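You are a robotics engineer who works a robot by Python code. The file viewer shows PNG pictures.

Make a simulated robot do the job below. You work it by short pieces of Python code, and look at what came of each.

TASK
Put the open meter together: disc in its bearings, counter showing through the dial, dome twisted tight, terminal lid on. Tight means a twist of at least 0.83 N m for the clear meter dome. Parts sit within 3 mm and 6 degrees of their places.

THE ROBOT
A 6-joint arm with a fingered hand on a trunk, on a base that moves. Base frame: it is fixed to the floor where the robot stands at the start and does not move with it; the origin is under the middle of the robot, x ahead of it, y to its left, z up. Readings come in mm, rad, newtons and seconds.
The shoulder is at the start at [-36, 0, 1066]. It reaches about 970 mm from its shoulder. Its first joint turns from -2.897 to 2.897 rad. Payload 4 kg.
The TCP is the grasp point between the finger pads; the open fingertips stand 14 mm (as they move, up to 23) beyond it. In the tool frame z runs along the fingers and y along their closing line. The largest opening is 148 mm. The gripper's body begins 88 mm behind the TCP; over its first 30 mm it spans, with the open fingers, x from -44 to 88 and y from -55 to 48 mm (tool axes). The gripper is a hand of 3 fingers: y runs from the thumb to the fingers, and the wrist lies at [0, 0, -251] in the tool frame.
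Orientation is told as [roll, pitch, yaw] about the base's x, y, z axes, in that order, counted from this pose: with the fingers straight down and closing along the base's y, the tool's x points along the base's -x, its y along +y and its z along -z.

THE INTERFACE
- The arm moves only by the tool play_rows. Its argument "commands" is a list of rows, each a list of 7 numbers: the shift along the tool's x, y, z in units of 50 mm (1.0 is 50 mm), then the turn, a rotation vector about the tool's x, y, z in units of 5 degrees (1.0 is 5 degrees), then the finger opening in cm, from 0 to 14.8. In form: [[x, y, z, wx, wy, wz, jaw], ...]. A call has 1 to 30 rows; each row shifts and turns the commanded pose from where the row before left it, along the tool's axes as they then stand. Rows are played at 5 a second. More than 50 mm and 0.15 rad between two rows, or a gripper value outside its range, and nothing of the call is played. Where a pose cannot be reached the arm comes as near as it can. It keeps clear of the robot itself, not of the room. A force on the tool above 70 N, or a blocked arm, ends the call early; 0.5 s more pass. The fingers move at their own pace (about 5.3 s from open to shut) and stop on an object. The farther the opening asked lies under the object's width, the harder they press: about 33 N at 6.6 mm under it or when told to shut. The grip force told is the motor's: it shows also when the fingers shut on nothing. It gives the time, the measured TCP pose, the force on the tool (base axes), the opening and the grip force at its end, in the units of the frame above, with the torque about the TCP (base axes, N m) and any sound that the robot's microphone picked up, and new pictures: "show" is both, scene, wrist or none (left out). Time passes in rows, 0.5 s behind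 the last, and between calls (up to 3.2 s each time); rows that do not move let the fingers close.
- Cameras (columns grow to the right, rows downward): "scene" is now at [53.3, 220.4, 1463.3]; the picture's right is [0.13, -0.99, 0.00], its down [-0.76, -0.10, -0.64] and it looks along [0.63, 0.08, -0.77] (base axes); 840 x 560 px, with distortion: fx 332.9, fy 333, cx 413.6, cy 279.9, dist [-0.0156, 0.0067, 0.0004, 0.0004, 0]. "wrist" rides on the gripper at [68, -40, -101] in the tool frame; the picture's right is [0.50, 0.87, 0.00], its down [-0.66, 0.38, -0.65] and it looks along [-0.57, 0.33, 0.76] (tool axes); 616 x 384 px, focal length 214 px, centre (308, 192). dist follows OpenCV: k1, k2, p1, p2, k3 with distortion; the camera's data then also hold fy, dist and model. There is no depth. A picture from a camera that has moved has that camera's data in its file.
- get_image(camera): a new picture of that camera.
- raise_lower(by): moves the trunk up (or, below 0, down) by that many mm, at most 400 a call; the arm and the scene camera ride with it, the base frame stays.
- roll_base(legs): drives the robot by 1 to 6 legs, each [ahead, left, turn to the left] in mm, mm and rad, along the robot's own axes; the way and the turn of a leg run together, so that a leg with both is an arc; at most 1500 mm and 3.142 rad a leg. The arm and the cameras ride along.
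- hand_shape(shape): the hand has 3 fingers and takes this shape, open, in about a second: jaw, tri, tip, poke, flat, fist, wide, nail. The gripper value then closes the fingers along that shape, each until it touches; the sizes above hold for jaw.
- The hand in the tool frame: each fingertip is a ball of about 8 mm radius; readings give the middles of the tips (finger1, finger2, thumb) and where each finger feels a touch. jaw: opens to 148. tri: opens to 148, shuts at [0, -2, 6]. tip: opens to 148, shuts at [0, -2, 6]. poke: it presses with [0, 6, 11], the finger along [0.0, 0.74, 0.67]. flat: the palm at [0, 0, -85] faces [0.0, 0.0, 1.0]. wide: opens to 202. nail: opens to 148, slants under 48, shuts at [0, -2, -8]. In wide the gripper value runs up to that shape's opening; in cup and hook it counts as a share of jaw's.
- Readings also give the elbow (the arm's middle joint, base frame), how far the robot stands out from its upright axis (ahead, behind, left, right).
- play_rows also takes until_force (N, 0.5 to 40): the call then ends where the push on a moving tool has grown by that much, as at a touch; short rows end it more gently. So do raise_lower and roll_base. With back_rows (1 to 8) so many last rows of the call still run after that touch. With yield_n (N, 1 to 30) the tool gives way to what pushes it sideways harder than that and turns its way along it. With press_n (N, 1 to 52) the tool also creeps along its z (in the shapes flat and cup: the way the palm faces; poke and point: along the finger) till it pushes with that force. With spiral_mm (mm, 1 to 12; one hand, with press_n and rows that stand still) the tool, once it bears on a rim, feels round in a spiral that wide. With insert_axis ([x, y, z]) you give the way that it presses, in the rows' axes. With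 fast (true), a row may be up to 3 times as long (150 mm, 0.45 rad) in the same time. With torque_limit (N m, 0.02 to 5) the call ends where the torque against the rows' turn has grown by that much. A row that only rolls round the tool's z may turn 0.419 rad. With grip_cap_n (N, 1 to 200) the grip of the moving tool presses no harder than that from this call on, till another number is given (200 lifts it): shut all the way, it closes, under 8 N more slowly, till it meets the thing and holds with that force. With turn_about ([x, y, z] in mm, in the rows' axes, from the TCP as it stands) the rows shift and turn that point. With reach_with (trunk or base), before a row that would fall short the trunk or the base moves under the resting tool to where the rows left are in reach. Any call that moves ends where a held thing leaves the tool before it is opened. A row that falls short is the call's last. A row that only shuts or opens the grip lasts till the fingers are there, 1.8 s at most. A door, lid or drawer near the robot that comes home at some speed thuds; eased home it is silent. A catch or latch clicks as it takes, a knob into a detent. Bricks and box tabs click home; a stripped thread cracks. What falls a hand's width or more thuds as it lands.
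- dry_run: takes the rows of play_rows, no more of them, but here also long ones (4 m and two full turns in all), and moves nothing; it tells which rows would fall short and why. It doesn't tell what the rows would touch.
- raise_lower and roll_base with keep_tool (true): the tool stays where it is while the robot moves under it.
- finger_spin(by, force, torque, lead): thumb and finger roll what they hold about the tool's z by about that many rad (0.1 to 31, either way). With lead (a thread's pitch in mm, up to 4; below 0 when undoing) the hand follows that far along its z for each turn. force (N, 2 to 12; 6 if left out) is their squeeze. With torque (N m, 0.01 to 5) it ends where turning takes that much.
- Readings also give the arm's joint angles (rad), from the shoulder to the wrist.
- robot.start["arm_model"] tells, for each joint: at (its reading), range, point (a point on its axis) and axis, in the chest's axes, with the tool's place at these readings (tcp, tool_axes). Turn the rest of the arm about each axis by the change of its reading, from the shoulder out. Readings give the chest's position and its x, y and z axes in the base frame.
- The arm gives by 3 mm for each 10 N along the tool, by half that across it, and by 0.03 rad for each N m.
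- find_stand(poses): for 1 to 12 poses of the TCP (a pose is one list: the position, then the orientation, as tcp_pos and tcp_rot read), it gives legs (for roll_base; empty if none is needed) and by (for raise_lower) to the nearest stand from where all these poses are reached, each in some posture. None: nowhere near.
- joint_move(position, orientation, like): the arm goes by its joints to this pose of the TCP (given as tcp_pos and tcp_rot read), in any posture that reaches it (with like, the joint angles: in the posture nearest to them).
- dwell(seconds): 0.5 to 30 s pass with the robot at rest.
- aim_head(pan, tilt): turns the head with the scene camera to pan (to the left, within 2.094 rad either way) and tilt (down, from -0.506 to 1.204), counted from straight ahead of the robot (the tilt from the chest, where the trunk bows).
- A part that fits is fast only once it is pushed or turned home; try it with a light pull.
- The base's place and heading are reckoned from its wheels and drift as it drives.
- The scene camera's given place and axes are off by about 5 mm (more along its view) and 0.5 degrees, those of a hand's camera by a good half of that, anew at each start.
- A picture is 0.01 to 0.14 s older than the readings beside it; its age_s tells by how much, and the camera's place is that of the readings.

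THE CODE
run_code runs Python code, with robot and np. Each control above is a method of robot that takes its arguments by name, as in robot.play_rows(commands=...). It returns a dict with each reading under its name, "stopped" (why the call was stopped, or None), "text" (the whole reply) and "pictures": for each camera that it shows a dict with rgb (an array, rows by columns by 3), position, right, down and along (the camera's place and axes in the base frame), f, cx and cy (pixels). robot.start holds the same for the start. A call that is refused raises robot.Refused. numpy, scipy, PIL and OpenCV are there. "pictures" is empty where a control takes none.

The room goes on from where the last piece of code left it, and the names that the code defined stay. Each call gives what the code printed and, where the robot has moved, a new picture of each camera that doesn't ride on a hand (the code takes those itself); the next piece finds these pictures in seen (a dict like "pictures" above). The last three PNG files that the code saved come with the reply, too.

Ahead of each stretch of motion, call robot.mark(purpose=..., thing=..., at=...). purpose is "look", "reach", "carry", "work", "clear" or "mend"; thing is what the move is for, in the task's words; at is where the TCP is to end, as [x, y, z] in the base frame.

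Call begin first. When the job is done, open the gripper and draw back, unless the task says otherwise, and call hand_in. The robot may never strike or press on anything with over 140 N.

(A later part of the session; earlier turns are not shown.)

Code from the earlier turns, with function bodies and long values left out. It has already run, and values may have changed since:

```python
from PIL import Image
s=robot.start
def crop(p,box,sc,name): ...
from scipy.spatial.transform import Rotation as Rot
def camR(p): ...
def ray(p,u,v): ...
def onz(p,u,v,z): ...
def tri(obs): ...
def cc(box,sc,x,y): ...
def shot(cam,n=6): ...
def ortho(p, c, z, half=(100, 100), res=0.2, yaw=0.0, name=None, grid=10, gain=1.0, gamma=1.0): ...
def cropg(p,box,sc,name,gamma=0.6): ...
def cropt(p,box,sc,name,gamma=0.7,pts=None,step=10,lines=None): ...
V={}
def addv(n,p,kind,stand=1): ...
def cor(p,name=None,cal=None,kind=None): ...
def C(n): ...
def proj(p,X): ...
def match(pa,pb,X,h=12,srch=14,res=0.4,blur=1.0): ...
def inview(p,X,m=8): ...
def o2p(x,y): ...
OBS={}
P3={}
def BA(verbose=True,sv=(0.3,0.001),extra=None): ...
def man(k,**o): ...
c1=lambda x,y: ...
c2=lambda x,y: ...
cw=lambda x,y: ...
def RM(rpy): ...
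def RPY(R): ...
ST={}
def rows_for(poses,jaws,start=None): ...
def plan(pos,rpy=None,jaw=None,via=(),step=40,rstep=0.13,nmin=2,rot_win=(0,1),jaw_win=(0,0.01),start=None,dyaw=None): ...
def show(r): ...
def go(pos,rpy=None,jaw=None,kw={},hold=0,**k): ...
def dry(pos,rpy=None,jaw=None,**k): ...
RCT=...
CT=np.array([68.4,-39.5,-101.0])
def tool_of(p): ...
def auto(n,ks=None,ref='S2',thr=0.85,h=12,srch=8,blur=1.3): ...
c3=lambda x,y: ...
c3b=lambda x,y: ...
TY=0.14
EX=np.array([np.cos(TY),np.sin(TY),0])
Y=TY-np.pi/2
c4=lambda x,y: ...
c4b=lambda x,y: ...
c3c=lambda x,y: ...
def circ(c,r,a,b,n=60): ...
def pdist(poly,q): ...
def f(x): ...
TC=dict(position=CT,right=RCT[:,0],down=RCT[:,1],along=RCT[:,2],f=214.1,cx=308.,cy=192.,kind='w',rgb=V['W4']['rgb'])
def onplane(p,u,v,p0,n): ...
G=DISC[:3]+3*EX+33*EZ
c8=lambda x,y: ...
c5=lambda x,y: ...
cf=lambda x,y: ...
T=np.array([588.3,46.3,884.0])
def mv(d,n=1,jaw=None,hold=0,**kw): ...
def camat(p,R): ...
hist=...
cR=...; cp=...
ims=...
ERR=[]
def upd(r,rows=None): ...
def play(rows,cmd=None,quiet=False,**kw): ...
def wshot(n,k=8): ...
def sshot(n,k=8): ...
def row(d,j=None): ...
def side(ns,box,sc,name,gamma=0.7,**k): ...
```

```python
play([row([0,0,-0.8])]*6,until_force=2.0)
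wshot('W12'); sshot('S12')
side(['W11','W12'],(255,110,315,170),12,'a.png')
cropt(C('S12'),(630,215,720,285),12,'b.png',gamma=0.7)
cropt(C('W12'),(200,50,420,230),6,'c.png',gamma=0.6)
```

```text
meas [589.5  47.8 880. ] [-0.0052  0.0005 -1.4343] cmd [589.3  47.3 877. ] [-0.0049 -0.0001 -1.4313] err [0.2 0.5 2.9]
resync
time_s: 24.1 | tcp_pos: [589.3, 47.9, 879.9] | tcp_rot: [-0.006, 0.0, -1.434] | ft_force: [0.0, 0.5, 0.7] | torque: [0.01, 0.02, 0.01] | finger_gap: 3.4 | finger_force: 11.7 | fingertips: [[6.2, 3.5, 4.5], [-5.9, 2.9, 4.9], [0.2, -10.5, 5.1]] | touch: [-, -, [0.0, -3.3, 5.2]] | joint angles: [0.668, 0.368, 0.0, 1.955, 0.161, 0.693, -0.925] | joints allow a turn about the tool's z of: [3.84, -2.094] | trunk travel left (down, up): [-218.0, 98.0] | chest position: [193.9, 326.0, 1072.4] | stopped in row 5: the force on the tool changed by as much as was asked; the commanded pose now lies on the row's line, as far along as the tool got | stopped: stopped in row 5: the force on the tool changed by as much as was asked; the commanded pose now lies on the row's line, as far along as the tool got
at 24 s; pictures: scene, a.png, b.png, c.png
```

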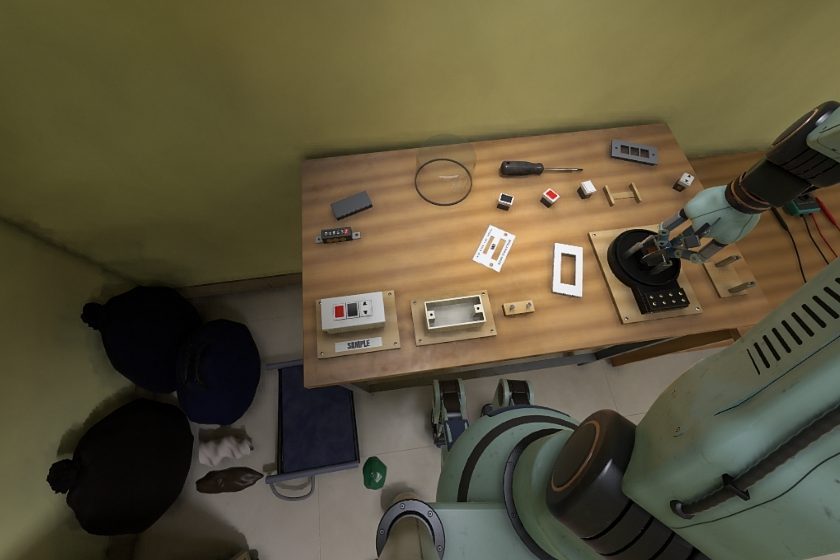

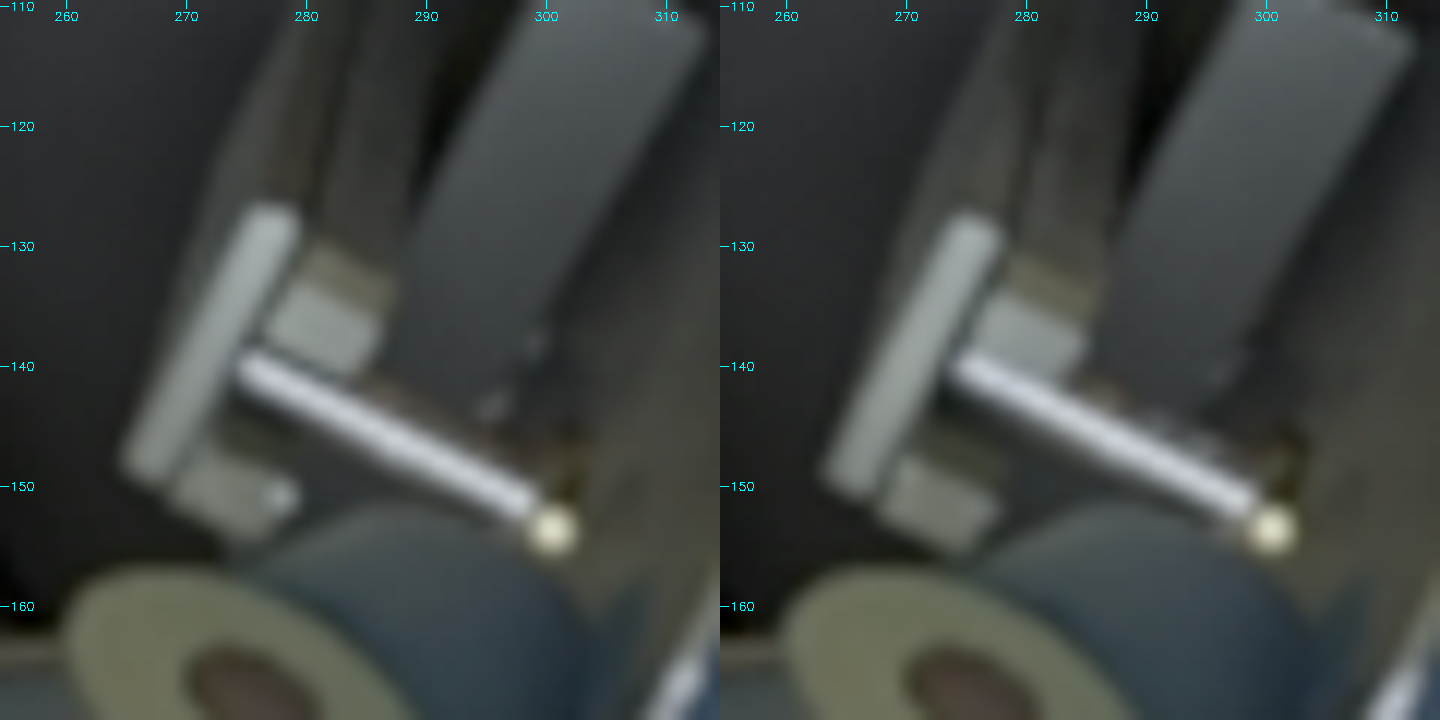

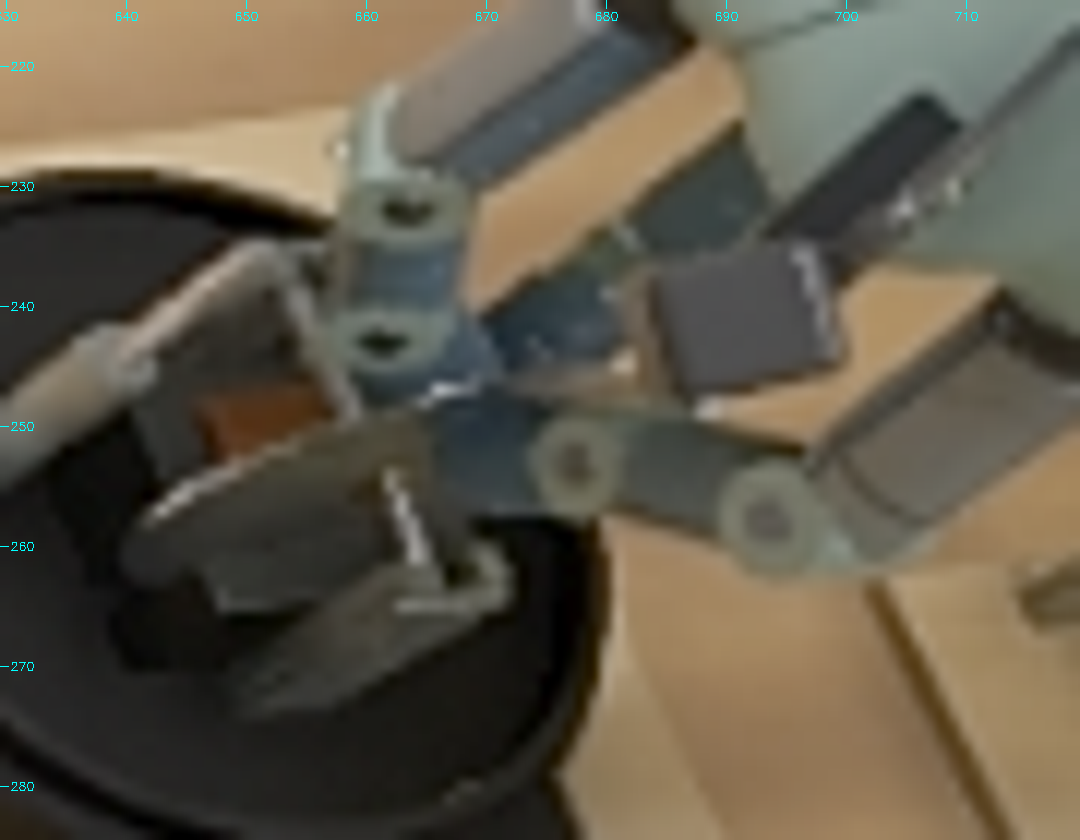

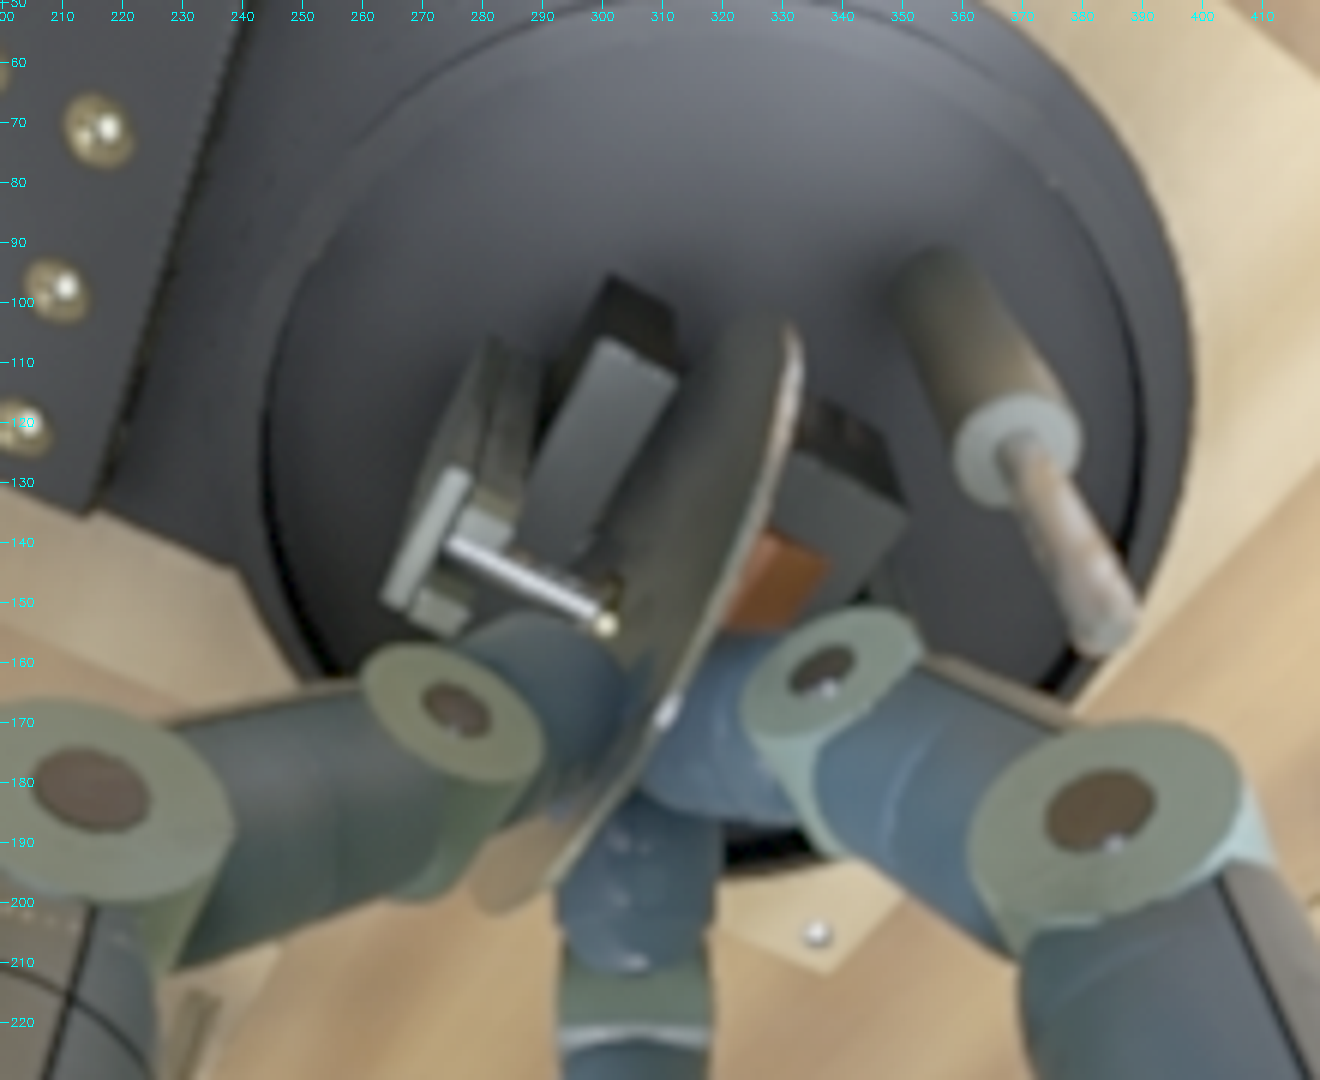

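```python
robot.mark(purpose='clear',thing='disc',at=[589,60,935])
play([row([0,0,0],1.3)]*2+[row([0,0,4],1.3),row([0,0,8],1.6),row([0,0,12],3),row([0,2,14],5),row([0,5,12],6),row([0,5,5],6)])
wshot('W13'); sshot('S13')
cropt(C('S13'),(600,205,720,315),9,'b.png',gamma=0.7)
cropt(C('W13'),(200,30,420,230),6,'c.png',gamma=0.6)
```

```text
meas [589.2  59.3 934.5] [-0.0055 -0.0019 -1.433 ] cmd [589.5  59.8 935. ] [-0.0052  0.0005 -1.4343] err [-0.3 -0.5 -0.4]
time_s: 26.7 | tcp_pos: [588.2, 59.4, 934.7] | tcp_rot: [-0.006, -0.001, -1.434] | ft_force: [0.3, 0.2, 0.0] | torque: [-0.01, 0.02, -0.03] | finger_gap: 59.4 | finger_force: 0.0 | fingertips: [[33.5, 18.4, 5.7], [-33.3, 19.5, 6.1], [0.0, -38.8, 5.5]] | joint angles: [0.661, 0.257, 0.0, 1.941, 0.14, 0.815, -0.888] | joints allow a turn about the tool's z of: [3.84, -2.094] | trunk travel left (down, up): [-218.0, 98.0] | chest position: [193.9, 326.1, 1072.4] | stopped: None
at 27 s; pictures: scene, b.png, c.png
```

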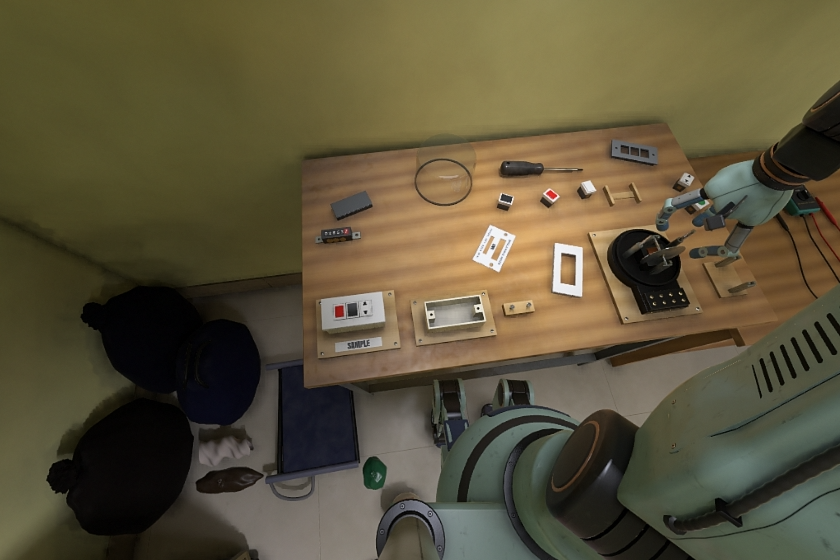

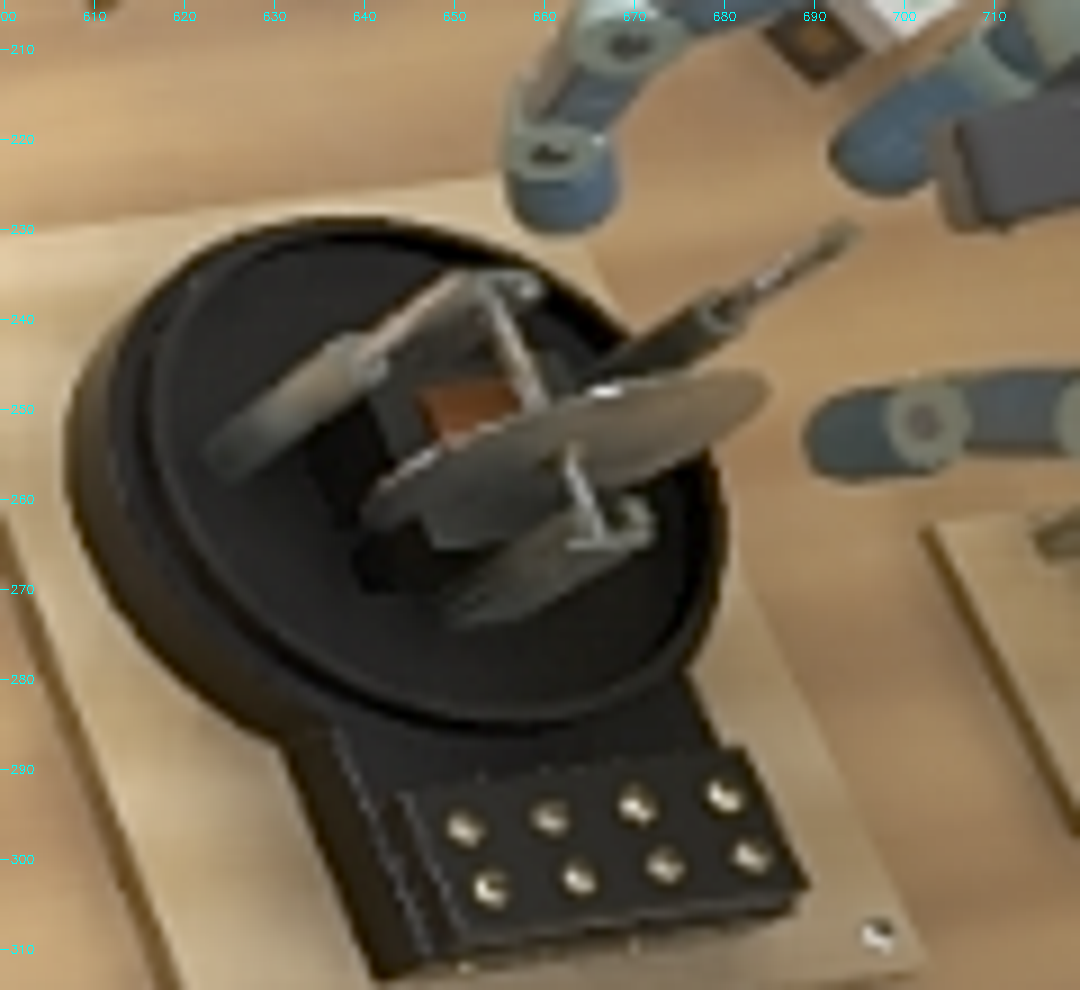

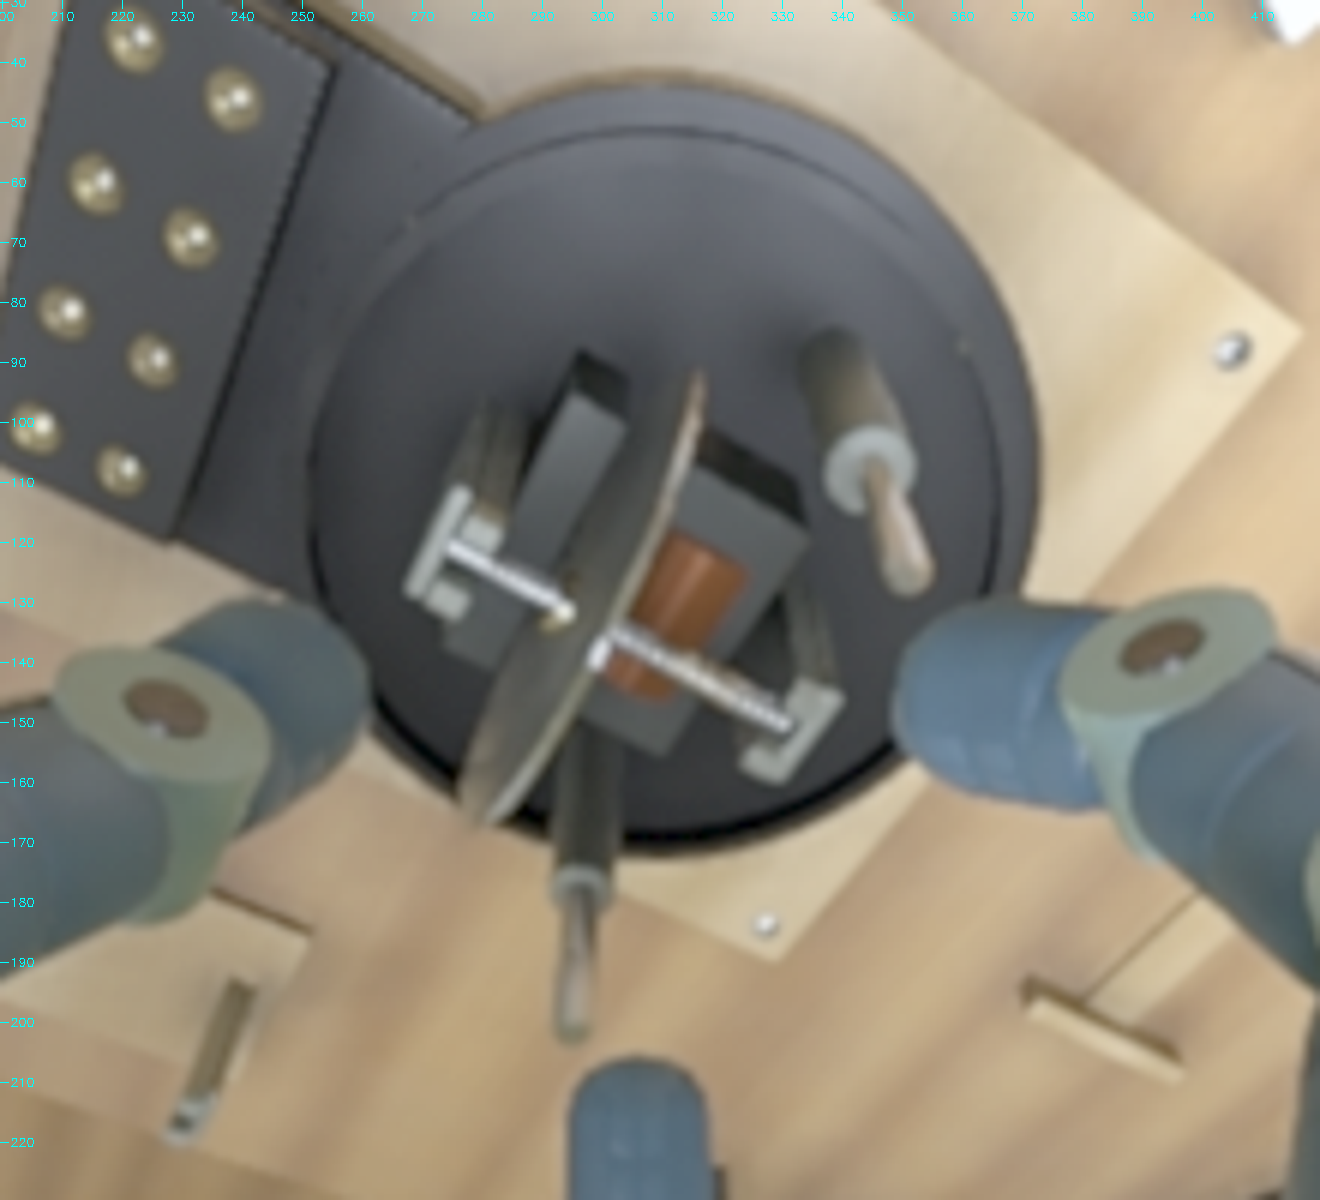

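```python
def setpose(n,p,R):
    Rc=R@RCT; V[n].update(position=p+R@CT,right=Rc[:,0],down=Rc[:,1],along=Rc[:,2])
cp,cR=np.array([599,378.9,1092.0]),RM([0,0.0,-0.002])
for (m,t,n,rp,rr) in hist:
    Rm=RM(m[1]); cp=cp+cR@Rm.T@(np.array(t[0])-m[0]); cR=cR@Rm.T@RM(t[1])
    pc,Rc=tool_of(V[n]); setpose(n,(pc+np.array(rp)+2*(cp+[0.7,0.65,-0.75]))/4,Rot.from_matrix([Rc,RM(rr)]).mean().as_matrix())
for n,rp,rr in(('W2',[598.0,378.9,1092.4],[-0.001,0,-0.002]),('W0',s['tcp_pos'],s['tcp_rot'])):
    pc,Rc=tool_of(V[n]); setpose(n,(pc+np.array(rp))/2,Rot.from_matrix([Rc,RM(rr)]).mean().as_matrix())
for n in V:
    if n[0]=='S': print(n,V[n]['position'],V[n]['along'],V[n]['right'])
c9=lambda x,y:cc((200,50),6,x,y)
for k,a in dict(pinL=(909,574),pinR=(573,1030),shL=(871,470),shR=(582,889),mBL=(1232,350),mBR=(765,925),bdBR=(778,964),tA1=(134,40),tB1=(234,99),tA2=(97,184),tB2=(191,238),tA3=(65,313),tB3=(153,361),tA4=(36,429),tB4=(121,471),lowA=(576,388),lowB=(629,422),coreB=(809,535),coreC=(665,757),mPl=(438,541),stBL=(311,937)).items(): man(k,W13=c8(*a))
for k,a in dict(pinL=(1112,568),shL=(1026,410),mBR=(827,901),bdBR=(836,943),tB2=(151,112),tB3=(108,266),tB4=(70,399),lowA=(633,305),lowB=(702,351),coreB=(921,482),mPl=(462,494)).items(): man(k,W9=c9(*a))
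for k,a in dict(shL=(1017,450),mBR=(817,933),tB2=(99,131),tB3=(57,291),lowA=(603,337),lowB=(679,379),mPl=(427,537)).items(): man(k,W12=c9(*a))
man('bdBL',W13=c8(1305,333),W8=cf(1082,202),W3=cf(930,323),S2=c2(68,137),S1=c1(48,243))
man('tcBL',W13=c8(330,66),W3=c3b(484,262),W8=cf(647,74),S2=c2(518,622))
man('tcBR',W13=c8(170,543),W8=c8(172,531),W9=c9(133,486),W12=c9(86,516),S2=c2(818,583))
man('tcFL',W3=c3b(317,128),S2=c2(567,755),S1=c1(358,735))
man('tcFR',W8=cf(481,254),W3=c3b(164,462),S2=c2(880,708))
del OBS['sLug1'],OBS['sLug2']
for n in('W3','W0','S2'): OBS['mBR'].pop(n,None)
man('mBR',W3=c3(676,832),S2=c2(629,98))
OBS['mBL']={k:v for k,v in OBS['mBL'].items() if k in('W8','W13')}; man('mBL',W3=cf(906,325),S2=c2(113,160),S1=c1(81,263),W2=cf(351,50))
OBS['mFR']={'W8':OBS['mFR']['W8']}; man('mFR',S2=c2(940,749),S1=c1(791,777),W0=cw(263,73))
BA(verbose=['mPl','pinL','pinR','dA','dB','dC','dD','cR','shL','shR','mBL','mBR','mFR','bdBL','bdBR','tA1','tA4','tB1','tB4','tcBL','tcBR','tcFL','tcFR'],sv=(0.45,0.001))
for a,b in(('mBL','mBR'),('bdBL','bdBR'),('pinL','pinR'),('shL','shR'),('tA1','tA4'),('tB1','tB4')):
    d=P3[a]-P3[b]; print(np.arctan2(-d[0],d[1]),np.linalg.norm(d))
d=P3['mBR']-P3['mFR'];print(np.arctan2(d[1],d[0]),np.linalg.norm(d))
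cropt(C('S0'),(250,215,315,260),16,'a.png');cropt(C('S1'),(192,105,262,160),16,'b.png');cropt(C('W2'),(355,150,440,210),14,'c.png')
```

```text
S0 [  53.3  220.4 1463.3] [ 0.6309  0.0839 -0.7713] [ 0.1318 -0.9913  0.    ]
S1 [  33.8  210.  1442.6] [ 0.38   -0.0003 -0.925 ] [-0.0009 -1.      0.    ]
S2 [ 292.   535.7 1442.6] [ 0.3799 -0.0008 -0.925 ] [-0.0027 -1.     -0.0003]
S3 [ 292.2  536.4 1442.5] [ 0.3799 -0.001  -0.925 ] [-0.0027 -1.      0.    ]
S4 [ 292.3  536.3 1442.6] [ 0.3799 -0.001  -0.925 ] [-0.0027 -1.     -0.0001]
S7 [ 292.2  536.4 1442.5] [ 0.38  -0.001 -0.925] [-0.0027 -1.      0.    ]
S8 [ 292.2  536.4 1442.6] [ 0.3799 -0.001  -0.925 ] [-0.0026 -1.      0.    ]
S9 [ 292.2  536.3 1442.6] [ 0.3799 -0.001  -0.925 ] [-0.0027 -1.      0.    ]
S10 [ 292.3  536.3 1442.5] [ 0.3799 -0.001  -0.925 ] [-0.0027 -1.      0.    ]
S11 [ 292.3  536.4 1442.5] [ 0.3799 -0.001  -0.925 ] [-0.0027 -1.      0.    ]
S12 [ 292.2  536.4 1442.5] [ 0.3799 -0.001  -0.925 ] [-0.0027 -1.      0.    ]
S13 [ 292.3  536.5 1442.5] [ 0.3799 -0.0011 -0.925 ] [-0.0027 -1.      0.0001]
s [ 2.0388  1.4062  8.8451 -0.0046 -0.0001 -0.0063  0.0018  0.0013] 
w [ 1.9205  0.7251  0.2568 -0.0007  0.0017  0.0002  0.0017 -0.0011] 
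 sd [0.8907 1.3752 1.9476 0.0017 0.002  0.0017 0.0029 0.002 ] 
d [-1.2257 -0.2975 -0.0001]
S0 16 rms 0.17 [ 0.1077  0.0337 -0.0284  0.     -0.0001 -0.0002] []
S1 46 rms 0.24 [-0.0321 -0.06    0.0682 -0.0001 -0.0002 -0.0001] []
W0 13 rms 0.35 [-0.0763  0.0262 -0.2301  0.      0.0006  0.0003] []
S2 52 rms 0.35 [-0.0634  0.0152 -0.0609  0.      0.0004  0.0004] [('hub', np.float64(1.1))]
W2 12 rms 0.21 [ 0.0215 -0.056   0.0327 -0.0002 -0.0001 -0.0003] []
W3 30 rms 0.31 [ 0.2539  0.4897  0.103   0.0006 -0.0006 -0.0009] []
W4 8 rms 0.21 [-0.1512 -0.1957 -0.195  -0.0004  0.0006  0.    ] []
W5 2 rms 0.15 [-0.1996  0.0551 -0.0133  0.      0.0002  0.0001] []
W6 3 rms 0.18 [ 0.2125  0.0812 -0.2222  0.     -0.0001  0.    ] []
W7 3 rms 0.17 [-0.0187  0.0411 -0.0261  0.0001  0.      0.0001] []
W8 23 rms 0.21 [ 0.0243  0.4666  0.4589 -0.0001  0.0003  0.0007] []
W9 12 rms 0.25 [-0.0028 -0.4569 -0.0538 -0.0002 -0.0002  0.0001] []
W12 8 rms 0.24 [ 0.0565 -0.083   0.001  -0.0002 -0.0003  0.0004] []
W13 24 rms 0.26 [-0.1323 -0.357   0.1662 -0.0002 -0.0001 -0.0005] []
dA [696.2 359.6 779.7] [1.4 1.  2.9] 5
dB [668.  306.3 779.3] [1.3 0.9 2.8] 5
dC [578.8 351.3 779.1] [1.  0.8 2.8] 5
dD [607.7 406.4 780. ] [1.1 0.9 2.9] 5
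mBL [665.7 134.1 787.6] [1.1 0.8 2.6] 6
mBR [686.7 -16.9 787.9] [1.  0.9 2.3] 6
mFR [496.2 -44.4 787.1] [0.8 1.  2.4] 4
cR [666.9 661.9 781.9] [2.1 1.9 3.7] 3
pinR [616.6   7.9 892.9] [1.1 1.1 2.3] 5
pinL [605.   91.  891.9] [1.  0.9 2.3] 7
shR [616.3   7.9 857.1] [1.1 1.3 2.6] 4
shL [604.8  91.1 857.7] [1.  0.9 2.4] 7
tA1 [497.2  63.2 816.5] [0.7 0.8 2.4] 5
tB1 [511.1  65.4 816.2] [0.7 0.8 2.4] 5
bdBR [696.8 -24.6 787.9] [1.  1.  2.3] 6
tB4 [519.5   5.2 815.6] [0.8 1.  2.4] 5
tA4 [505.2   2.9 814.8] [0.8 1.2 2.7] 3
mPl [564.3  42.9 850.5] [0.9 1.  2.4] 7
bdBL [674.1 143.5 786.1] [1.2 0.8 2.7] 5
tcBL [520.4  77.5 816.9] [0.8 0.9 2.6] 4
tcBR [531.3  -1.8 815.2] [0.8 1.4 2.8] 5
tcFL [487.5  72.1 815.1] [0.7 0.9 2.5] 3
tcFR [498.2  -7.6 814.3] [0.8 1.3 2.7] 3
0.1379025343192523 152.39398499617658
0.13382280087984766 169.58917123850884
0.13889372446749756 83.91483603010968
0.13774993090924217 83.95315550419907
0.13272033891536003 60.89443612540666
0.13804650575817476 60.756596249922666
0.1435321732009209 192.45472945789155
at 27 s; pictures: a.png, b.png, c.png
```

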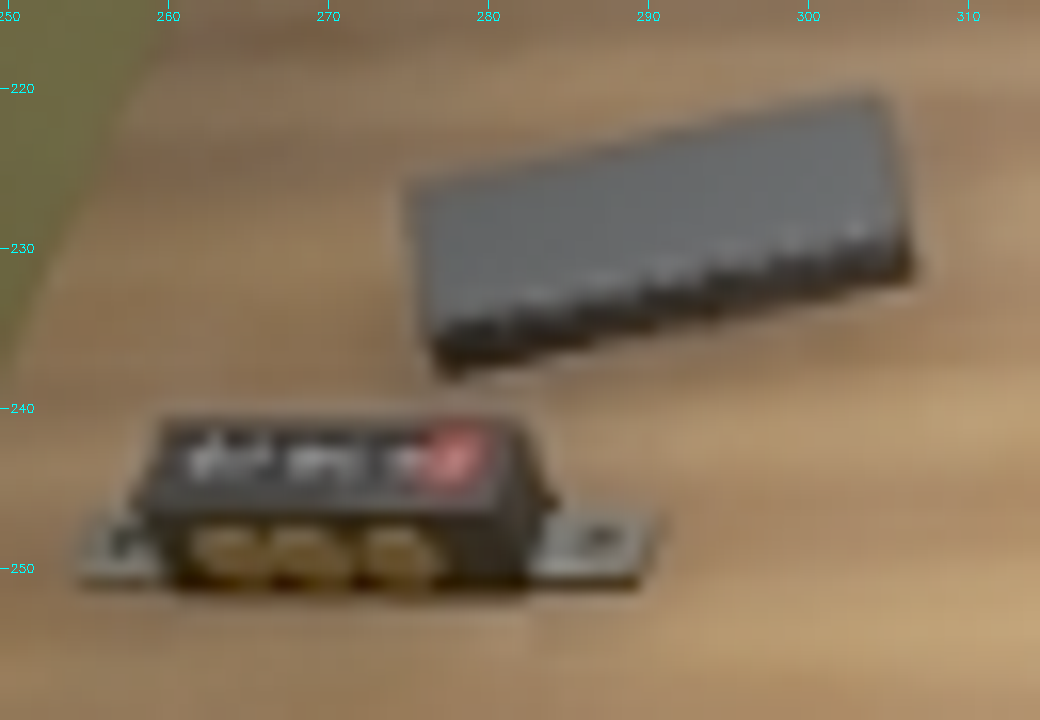

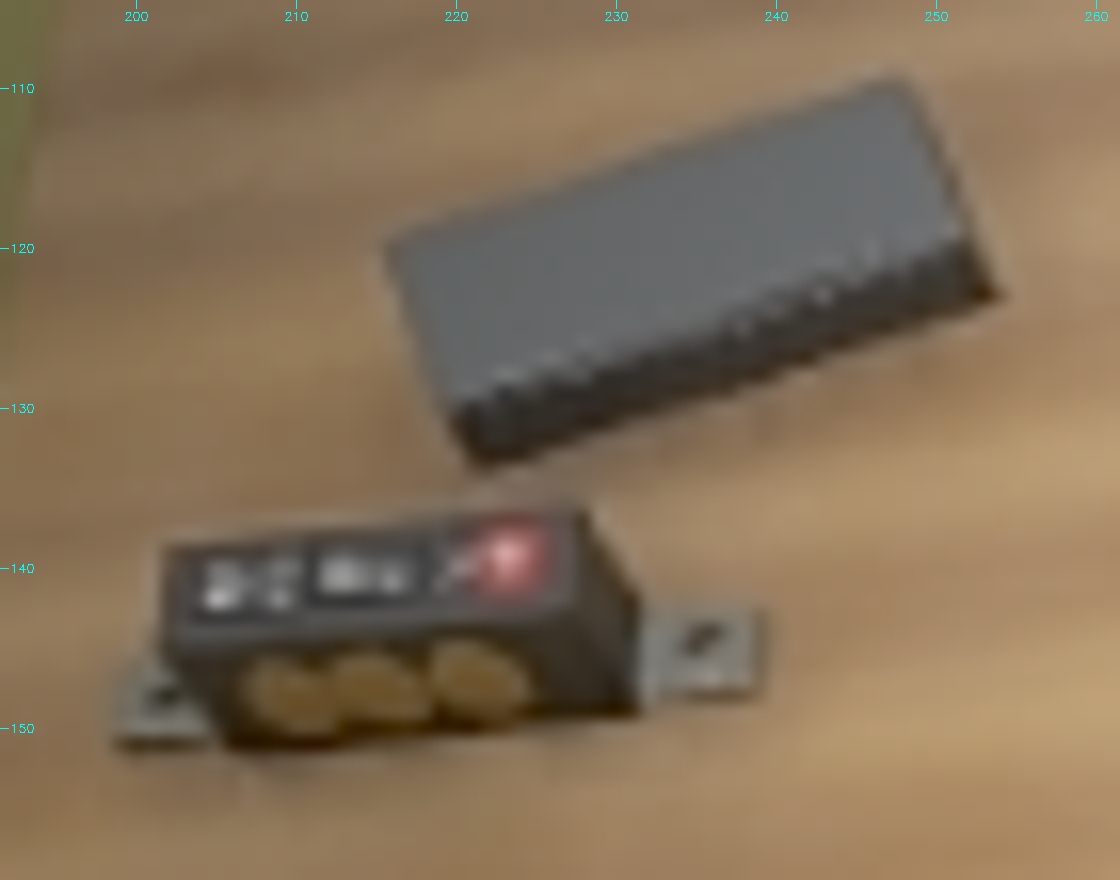

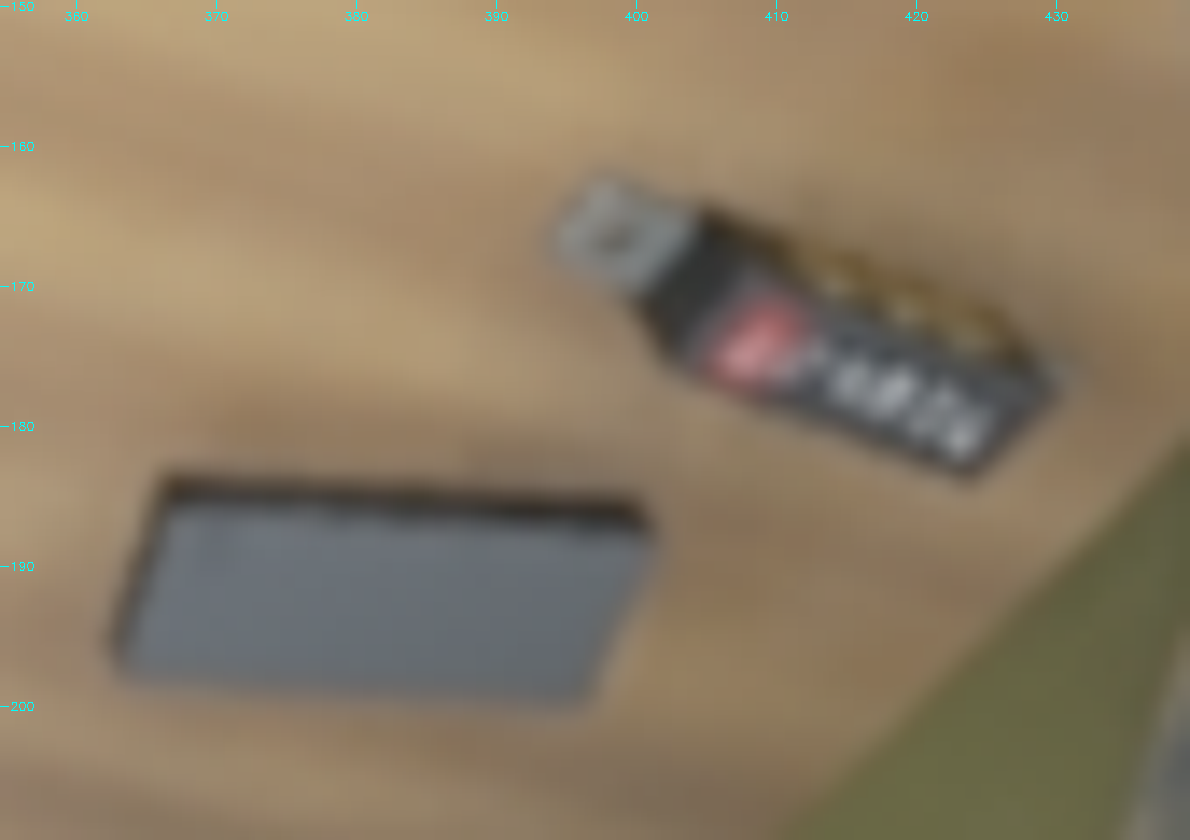

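```python
k0=lambda x,y:cc((250,215),16,x,y);k1=lambda x,y:cc((192,105),16,x,y);kw_=lambda x,y:cc((355,150),14,x,y);k2=lambda x,y:cc((305,180),12,x,y)
del OBS['cR']
man('chR',S0=k0(597,540),S1=k1(700,644),W2=kw_(617,234),S2=k2(619,659))
man('chL',S0=k0(124,541),S1=k1(167,697),S2=k2(167,710))
man('cBL',S0=k0(160,417),S1=k1(163,545),W2=kw_(972,487),S2=k2(193,601))
man('cBR',S0=k0(522,415),S1=k1(582,508),W2=kw_(672,372),S2=k2(548,561))
man('cFL',S0=k0(134,503),S1=k1(163,652),W2=kw_(1062,395),S2=k2(195,708))
man('cFR',S0=k0(505,503),S1=k1(582,613),W2=kw_(750,277),S2=k2(556,664))
man('lBL',S0=k0(403,184),S1=k1(385,243),W2=kw_(587,708),S2=k2(301,288))
man('lBR',S0=k0(882,90),S1=k1(904,72),W2=kw_(120,680),S2=k2(722,127))
man('lFL',S0=k0(425,335),S1=k1(445,408),W2=kw_(662,542),S2=k2(381,458))
man('lFR',S0=k0(910,233),S1=k1(968,236),W2=kw_(176,506),S2=k2(805,288))
BA(verbose=['chR','chL','cBL','cBR','cFL','cFR','lBL','lBR','lFL','lFR','pinL','pinR'],sv=(0.45,0.001))
def ang(a,b):
    d=P3[a]-P3[b]; print(a,b,np.arctan2(-d[0],d[1]).round(4),np.linalg.norm(d).round(1),((P3[a]+P3[b])/2).round(1))
for a in(('chL','chR'),('cBL','cBR'),('cFL','cFR'),('cBL','cFL'),('cBR','cFR'),('lBL','lBR'),('lFL','lFR'),('lBL','lFL'),('dA','dB'),('dB','dC'),('dD','dC'),('dA','dD')): ang(*a)
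```

```text
s [ 2.2224  1.2987  8.9075 -0.005  -0.0006 -0.0065  0.002   0.0005] 
w [ 2.0375  0.5721  0.5447 -0.0007  0.0015 -0.0001  0.0023 -0.0012] 
 sd [0.8769 1.3473 1.913  0.0016 0.002  0.0017 0.0028 0.0019] 
d [-1.3526 -0.5242  0.0008]
S0 25 rms 0.21 [ 0.1408  0.0691 -0.0564 -0.     -0.0001 -0.0002] []
S1 55 rms 0.25 [-0.0609 -0.111   0.0812 -0.     -0.0001 -0.    ] []
W0 13 rms 0.35 [-0.0806  0.0417 -0.2468  0.0001  0.0006  0.0002] []
S2 61 rms 0.34 [-0.0606  0.0333 -0.036   0.0001  0.0003  0.0003] [('hub', np.float64(1.1))]
W2 21 rms 0.24 [ 0.0189 -0.0688 -0.0046 -0.0002 -0.0002 -0.0003] []
W3 30 rms 0.31 [ 0.2385  0.4985  0.1272  0.0006 -0.0006 -0.0009] []
W4 8 rms 0.22 [-0.1527 -0.1936 -0.1823 -0.0004  0.0006 -0.    ] []
W5 2 rms 0.15 [-0.1999  0.0461 -0.0094  0.      0.0002  0.0001] []
W6 3 rms 0.17 [ 0.2118  0.0668 -0.2081  0.     -0.0001  0.    ] []
W7 3 rms 0.16 [-0.0193  0.0423 -0.0235  0.0001  0.      0.0001] []
W8 23 rms 0.21 [ 0.0284  0.4712  0.4601 -0.0002  0.0003  0.0008] []
W9 12 rms 0.25 [ 0.0006 -0.4629 -0.0663 -0.0002 -0.0002  0.0001] []
W12 8 rms 0.24 [ 0.0593 -0.0871 -0.0127 -0.0002 -0.0003  0.0004] []
W13 24 rms 0.26 [-0.1241 -0.3454  0.1774 -0.0002 -0.0001 -0.0004] []
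pinR [616.8   7.9 892.5] [1.  1.1 2.3] 5
pinL [605.2  91.  891.4] [1.  0.9 2.3] 7
chR [667.1 662.6 780.7] [1.6 1.7 3.2] 4
chL [656.  745.9 780.6] [2.2 2.2 3.7] 3
cBL [668.2 737.5 799.8] [1.7 2.  3.3] 4
cBR [675.  672.9 802. ] [1.6 1.8 3.2] 4
cFL [647.4 734.3 798.9] [1.6 1.9 3.2] 4
cFR [655.4 669.9 800.1] [1.6 1.7 3.2] 4
lBL [743.1 727.3 789.4] [2.  2.1 3.4] 4
lBR [780.6 648.7 789.8] [2.1 1.9 3.4] 4
lFL [706.2 708.5 789.5] [1.8 1.9 3.3] 4
lFR [743.3 630.4 790. ] [1.9 1.7 3.3] 4
chL chR 0.1325 84.0 [661.6 704.2 780.7]
cBL cBR 0.1049 65.1 [671.6 705.2 800.9]
cFL cFR 0.1235 64.9 [651.4 702.1 799.5]
cBL cFL -1.4155 21.0 [657.8 735.9 799.3]
cBR cFR -1.4213 19.9 [665.2 671.4 801. ]
lBL lBR 0.4445 87.2 [761.8 688.  789.6]
lFL lFR 0.4436 86.5 [724.8 669.5 789.8]
lBL lFL -1.0986 41.4 [724.7 717.9 789.5]
dA dB -0.4856 60.4 [682.3 333.1 778.7]
dB dC -2.0379 99.9 [623.6 328.9 778.4]
dD dC -0.4822 62.3 [593.5 379.  778.7]
dA dD -2.0573 100.1 [652.1 383.2 779. ]
at 27 s; pictures: none, as the robot has not moved
```

```python
TY=0.138; EX=np.array([np.cos(TY),np.sin(TY),0]); EY=np.array([-np.sin(TY),np.cos(TY),0]); Y=TY-np.pi/2
Gc=np.array([661.6,704,801])+6*EX
robot.mark(purpose='reach',thing='counter',at=Gc.round().tolist())
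dry(Gc+[0,0,26],[0,0,0.128-np.pi/2],5.5,via=[[615,250,945],[660,640,880]],step=45)
go(Gc+[0,0,26],[0,0,0.128-np.pi/2],5.5,via=[[615,250,945],[660,640,880]],step=45)
wshot('W14'); sshot('S14')
cropt(C('W14'),(200,30,420,230),6,'c.png',gamma=0.7,pts=[P3[k] for k in['chR','chL','cBL','cBR','cFL','cFR','lBL','lBR','lFL','lFR']])
cropt(C('W14'),(0,0,616,384),2.5,'b.png',gamma=0.8,step=50)
```

```text
18 every row is in reach
fingertips at the last pose, as now bent (base frame): [[680.0, 740.0, 821.0], [688.0, 674.0, 821.0], [627.0, 700.0, 821.0]]
18 rows
meas [664.9 704.1 825.3] [-0.0003 -0.0005 -1.4422] cmd [667.5 704.8 827. ] [ 0.      0.     -1.4428] err [-2.7 -0.7 -1.7]
time_s: 30.7 | tcp_pos: [665.0, 703.2, 825.3] | tcp_rot: [0.0, -0.001, -1.442] | ft_force: [0.1, 0.0, -0.2] | torque: [0.01, -0.01, -0.01] | finger_gap: 56.3 | finger_force: 0.1 | fingertips: [[31.0, 16.3, 5.8], [-30.6, 17.1, 5.7], [-0.4, -36.3, 5.6]] | joint angles: [-0.717, 0.712, 0.0, 1.489, -0.155, 0.817, 0.688] | joints allow a turn about the tool's z of: [2.269, -3.665] | trunk travel left (down, up): [-218.0, 98.0] | chest position: [193.9, 325.9, 1072.4] | stopped: None
at 31 s; pictures: scene, c.png, b.png
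```

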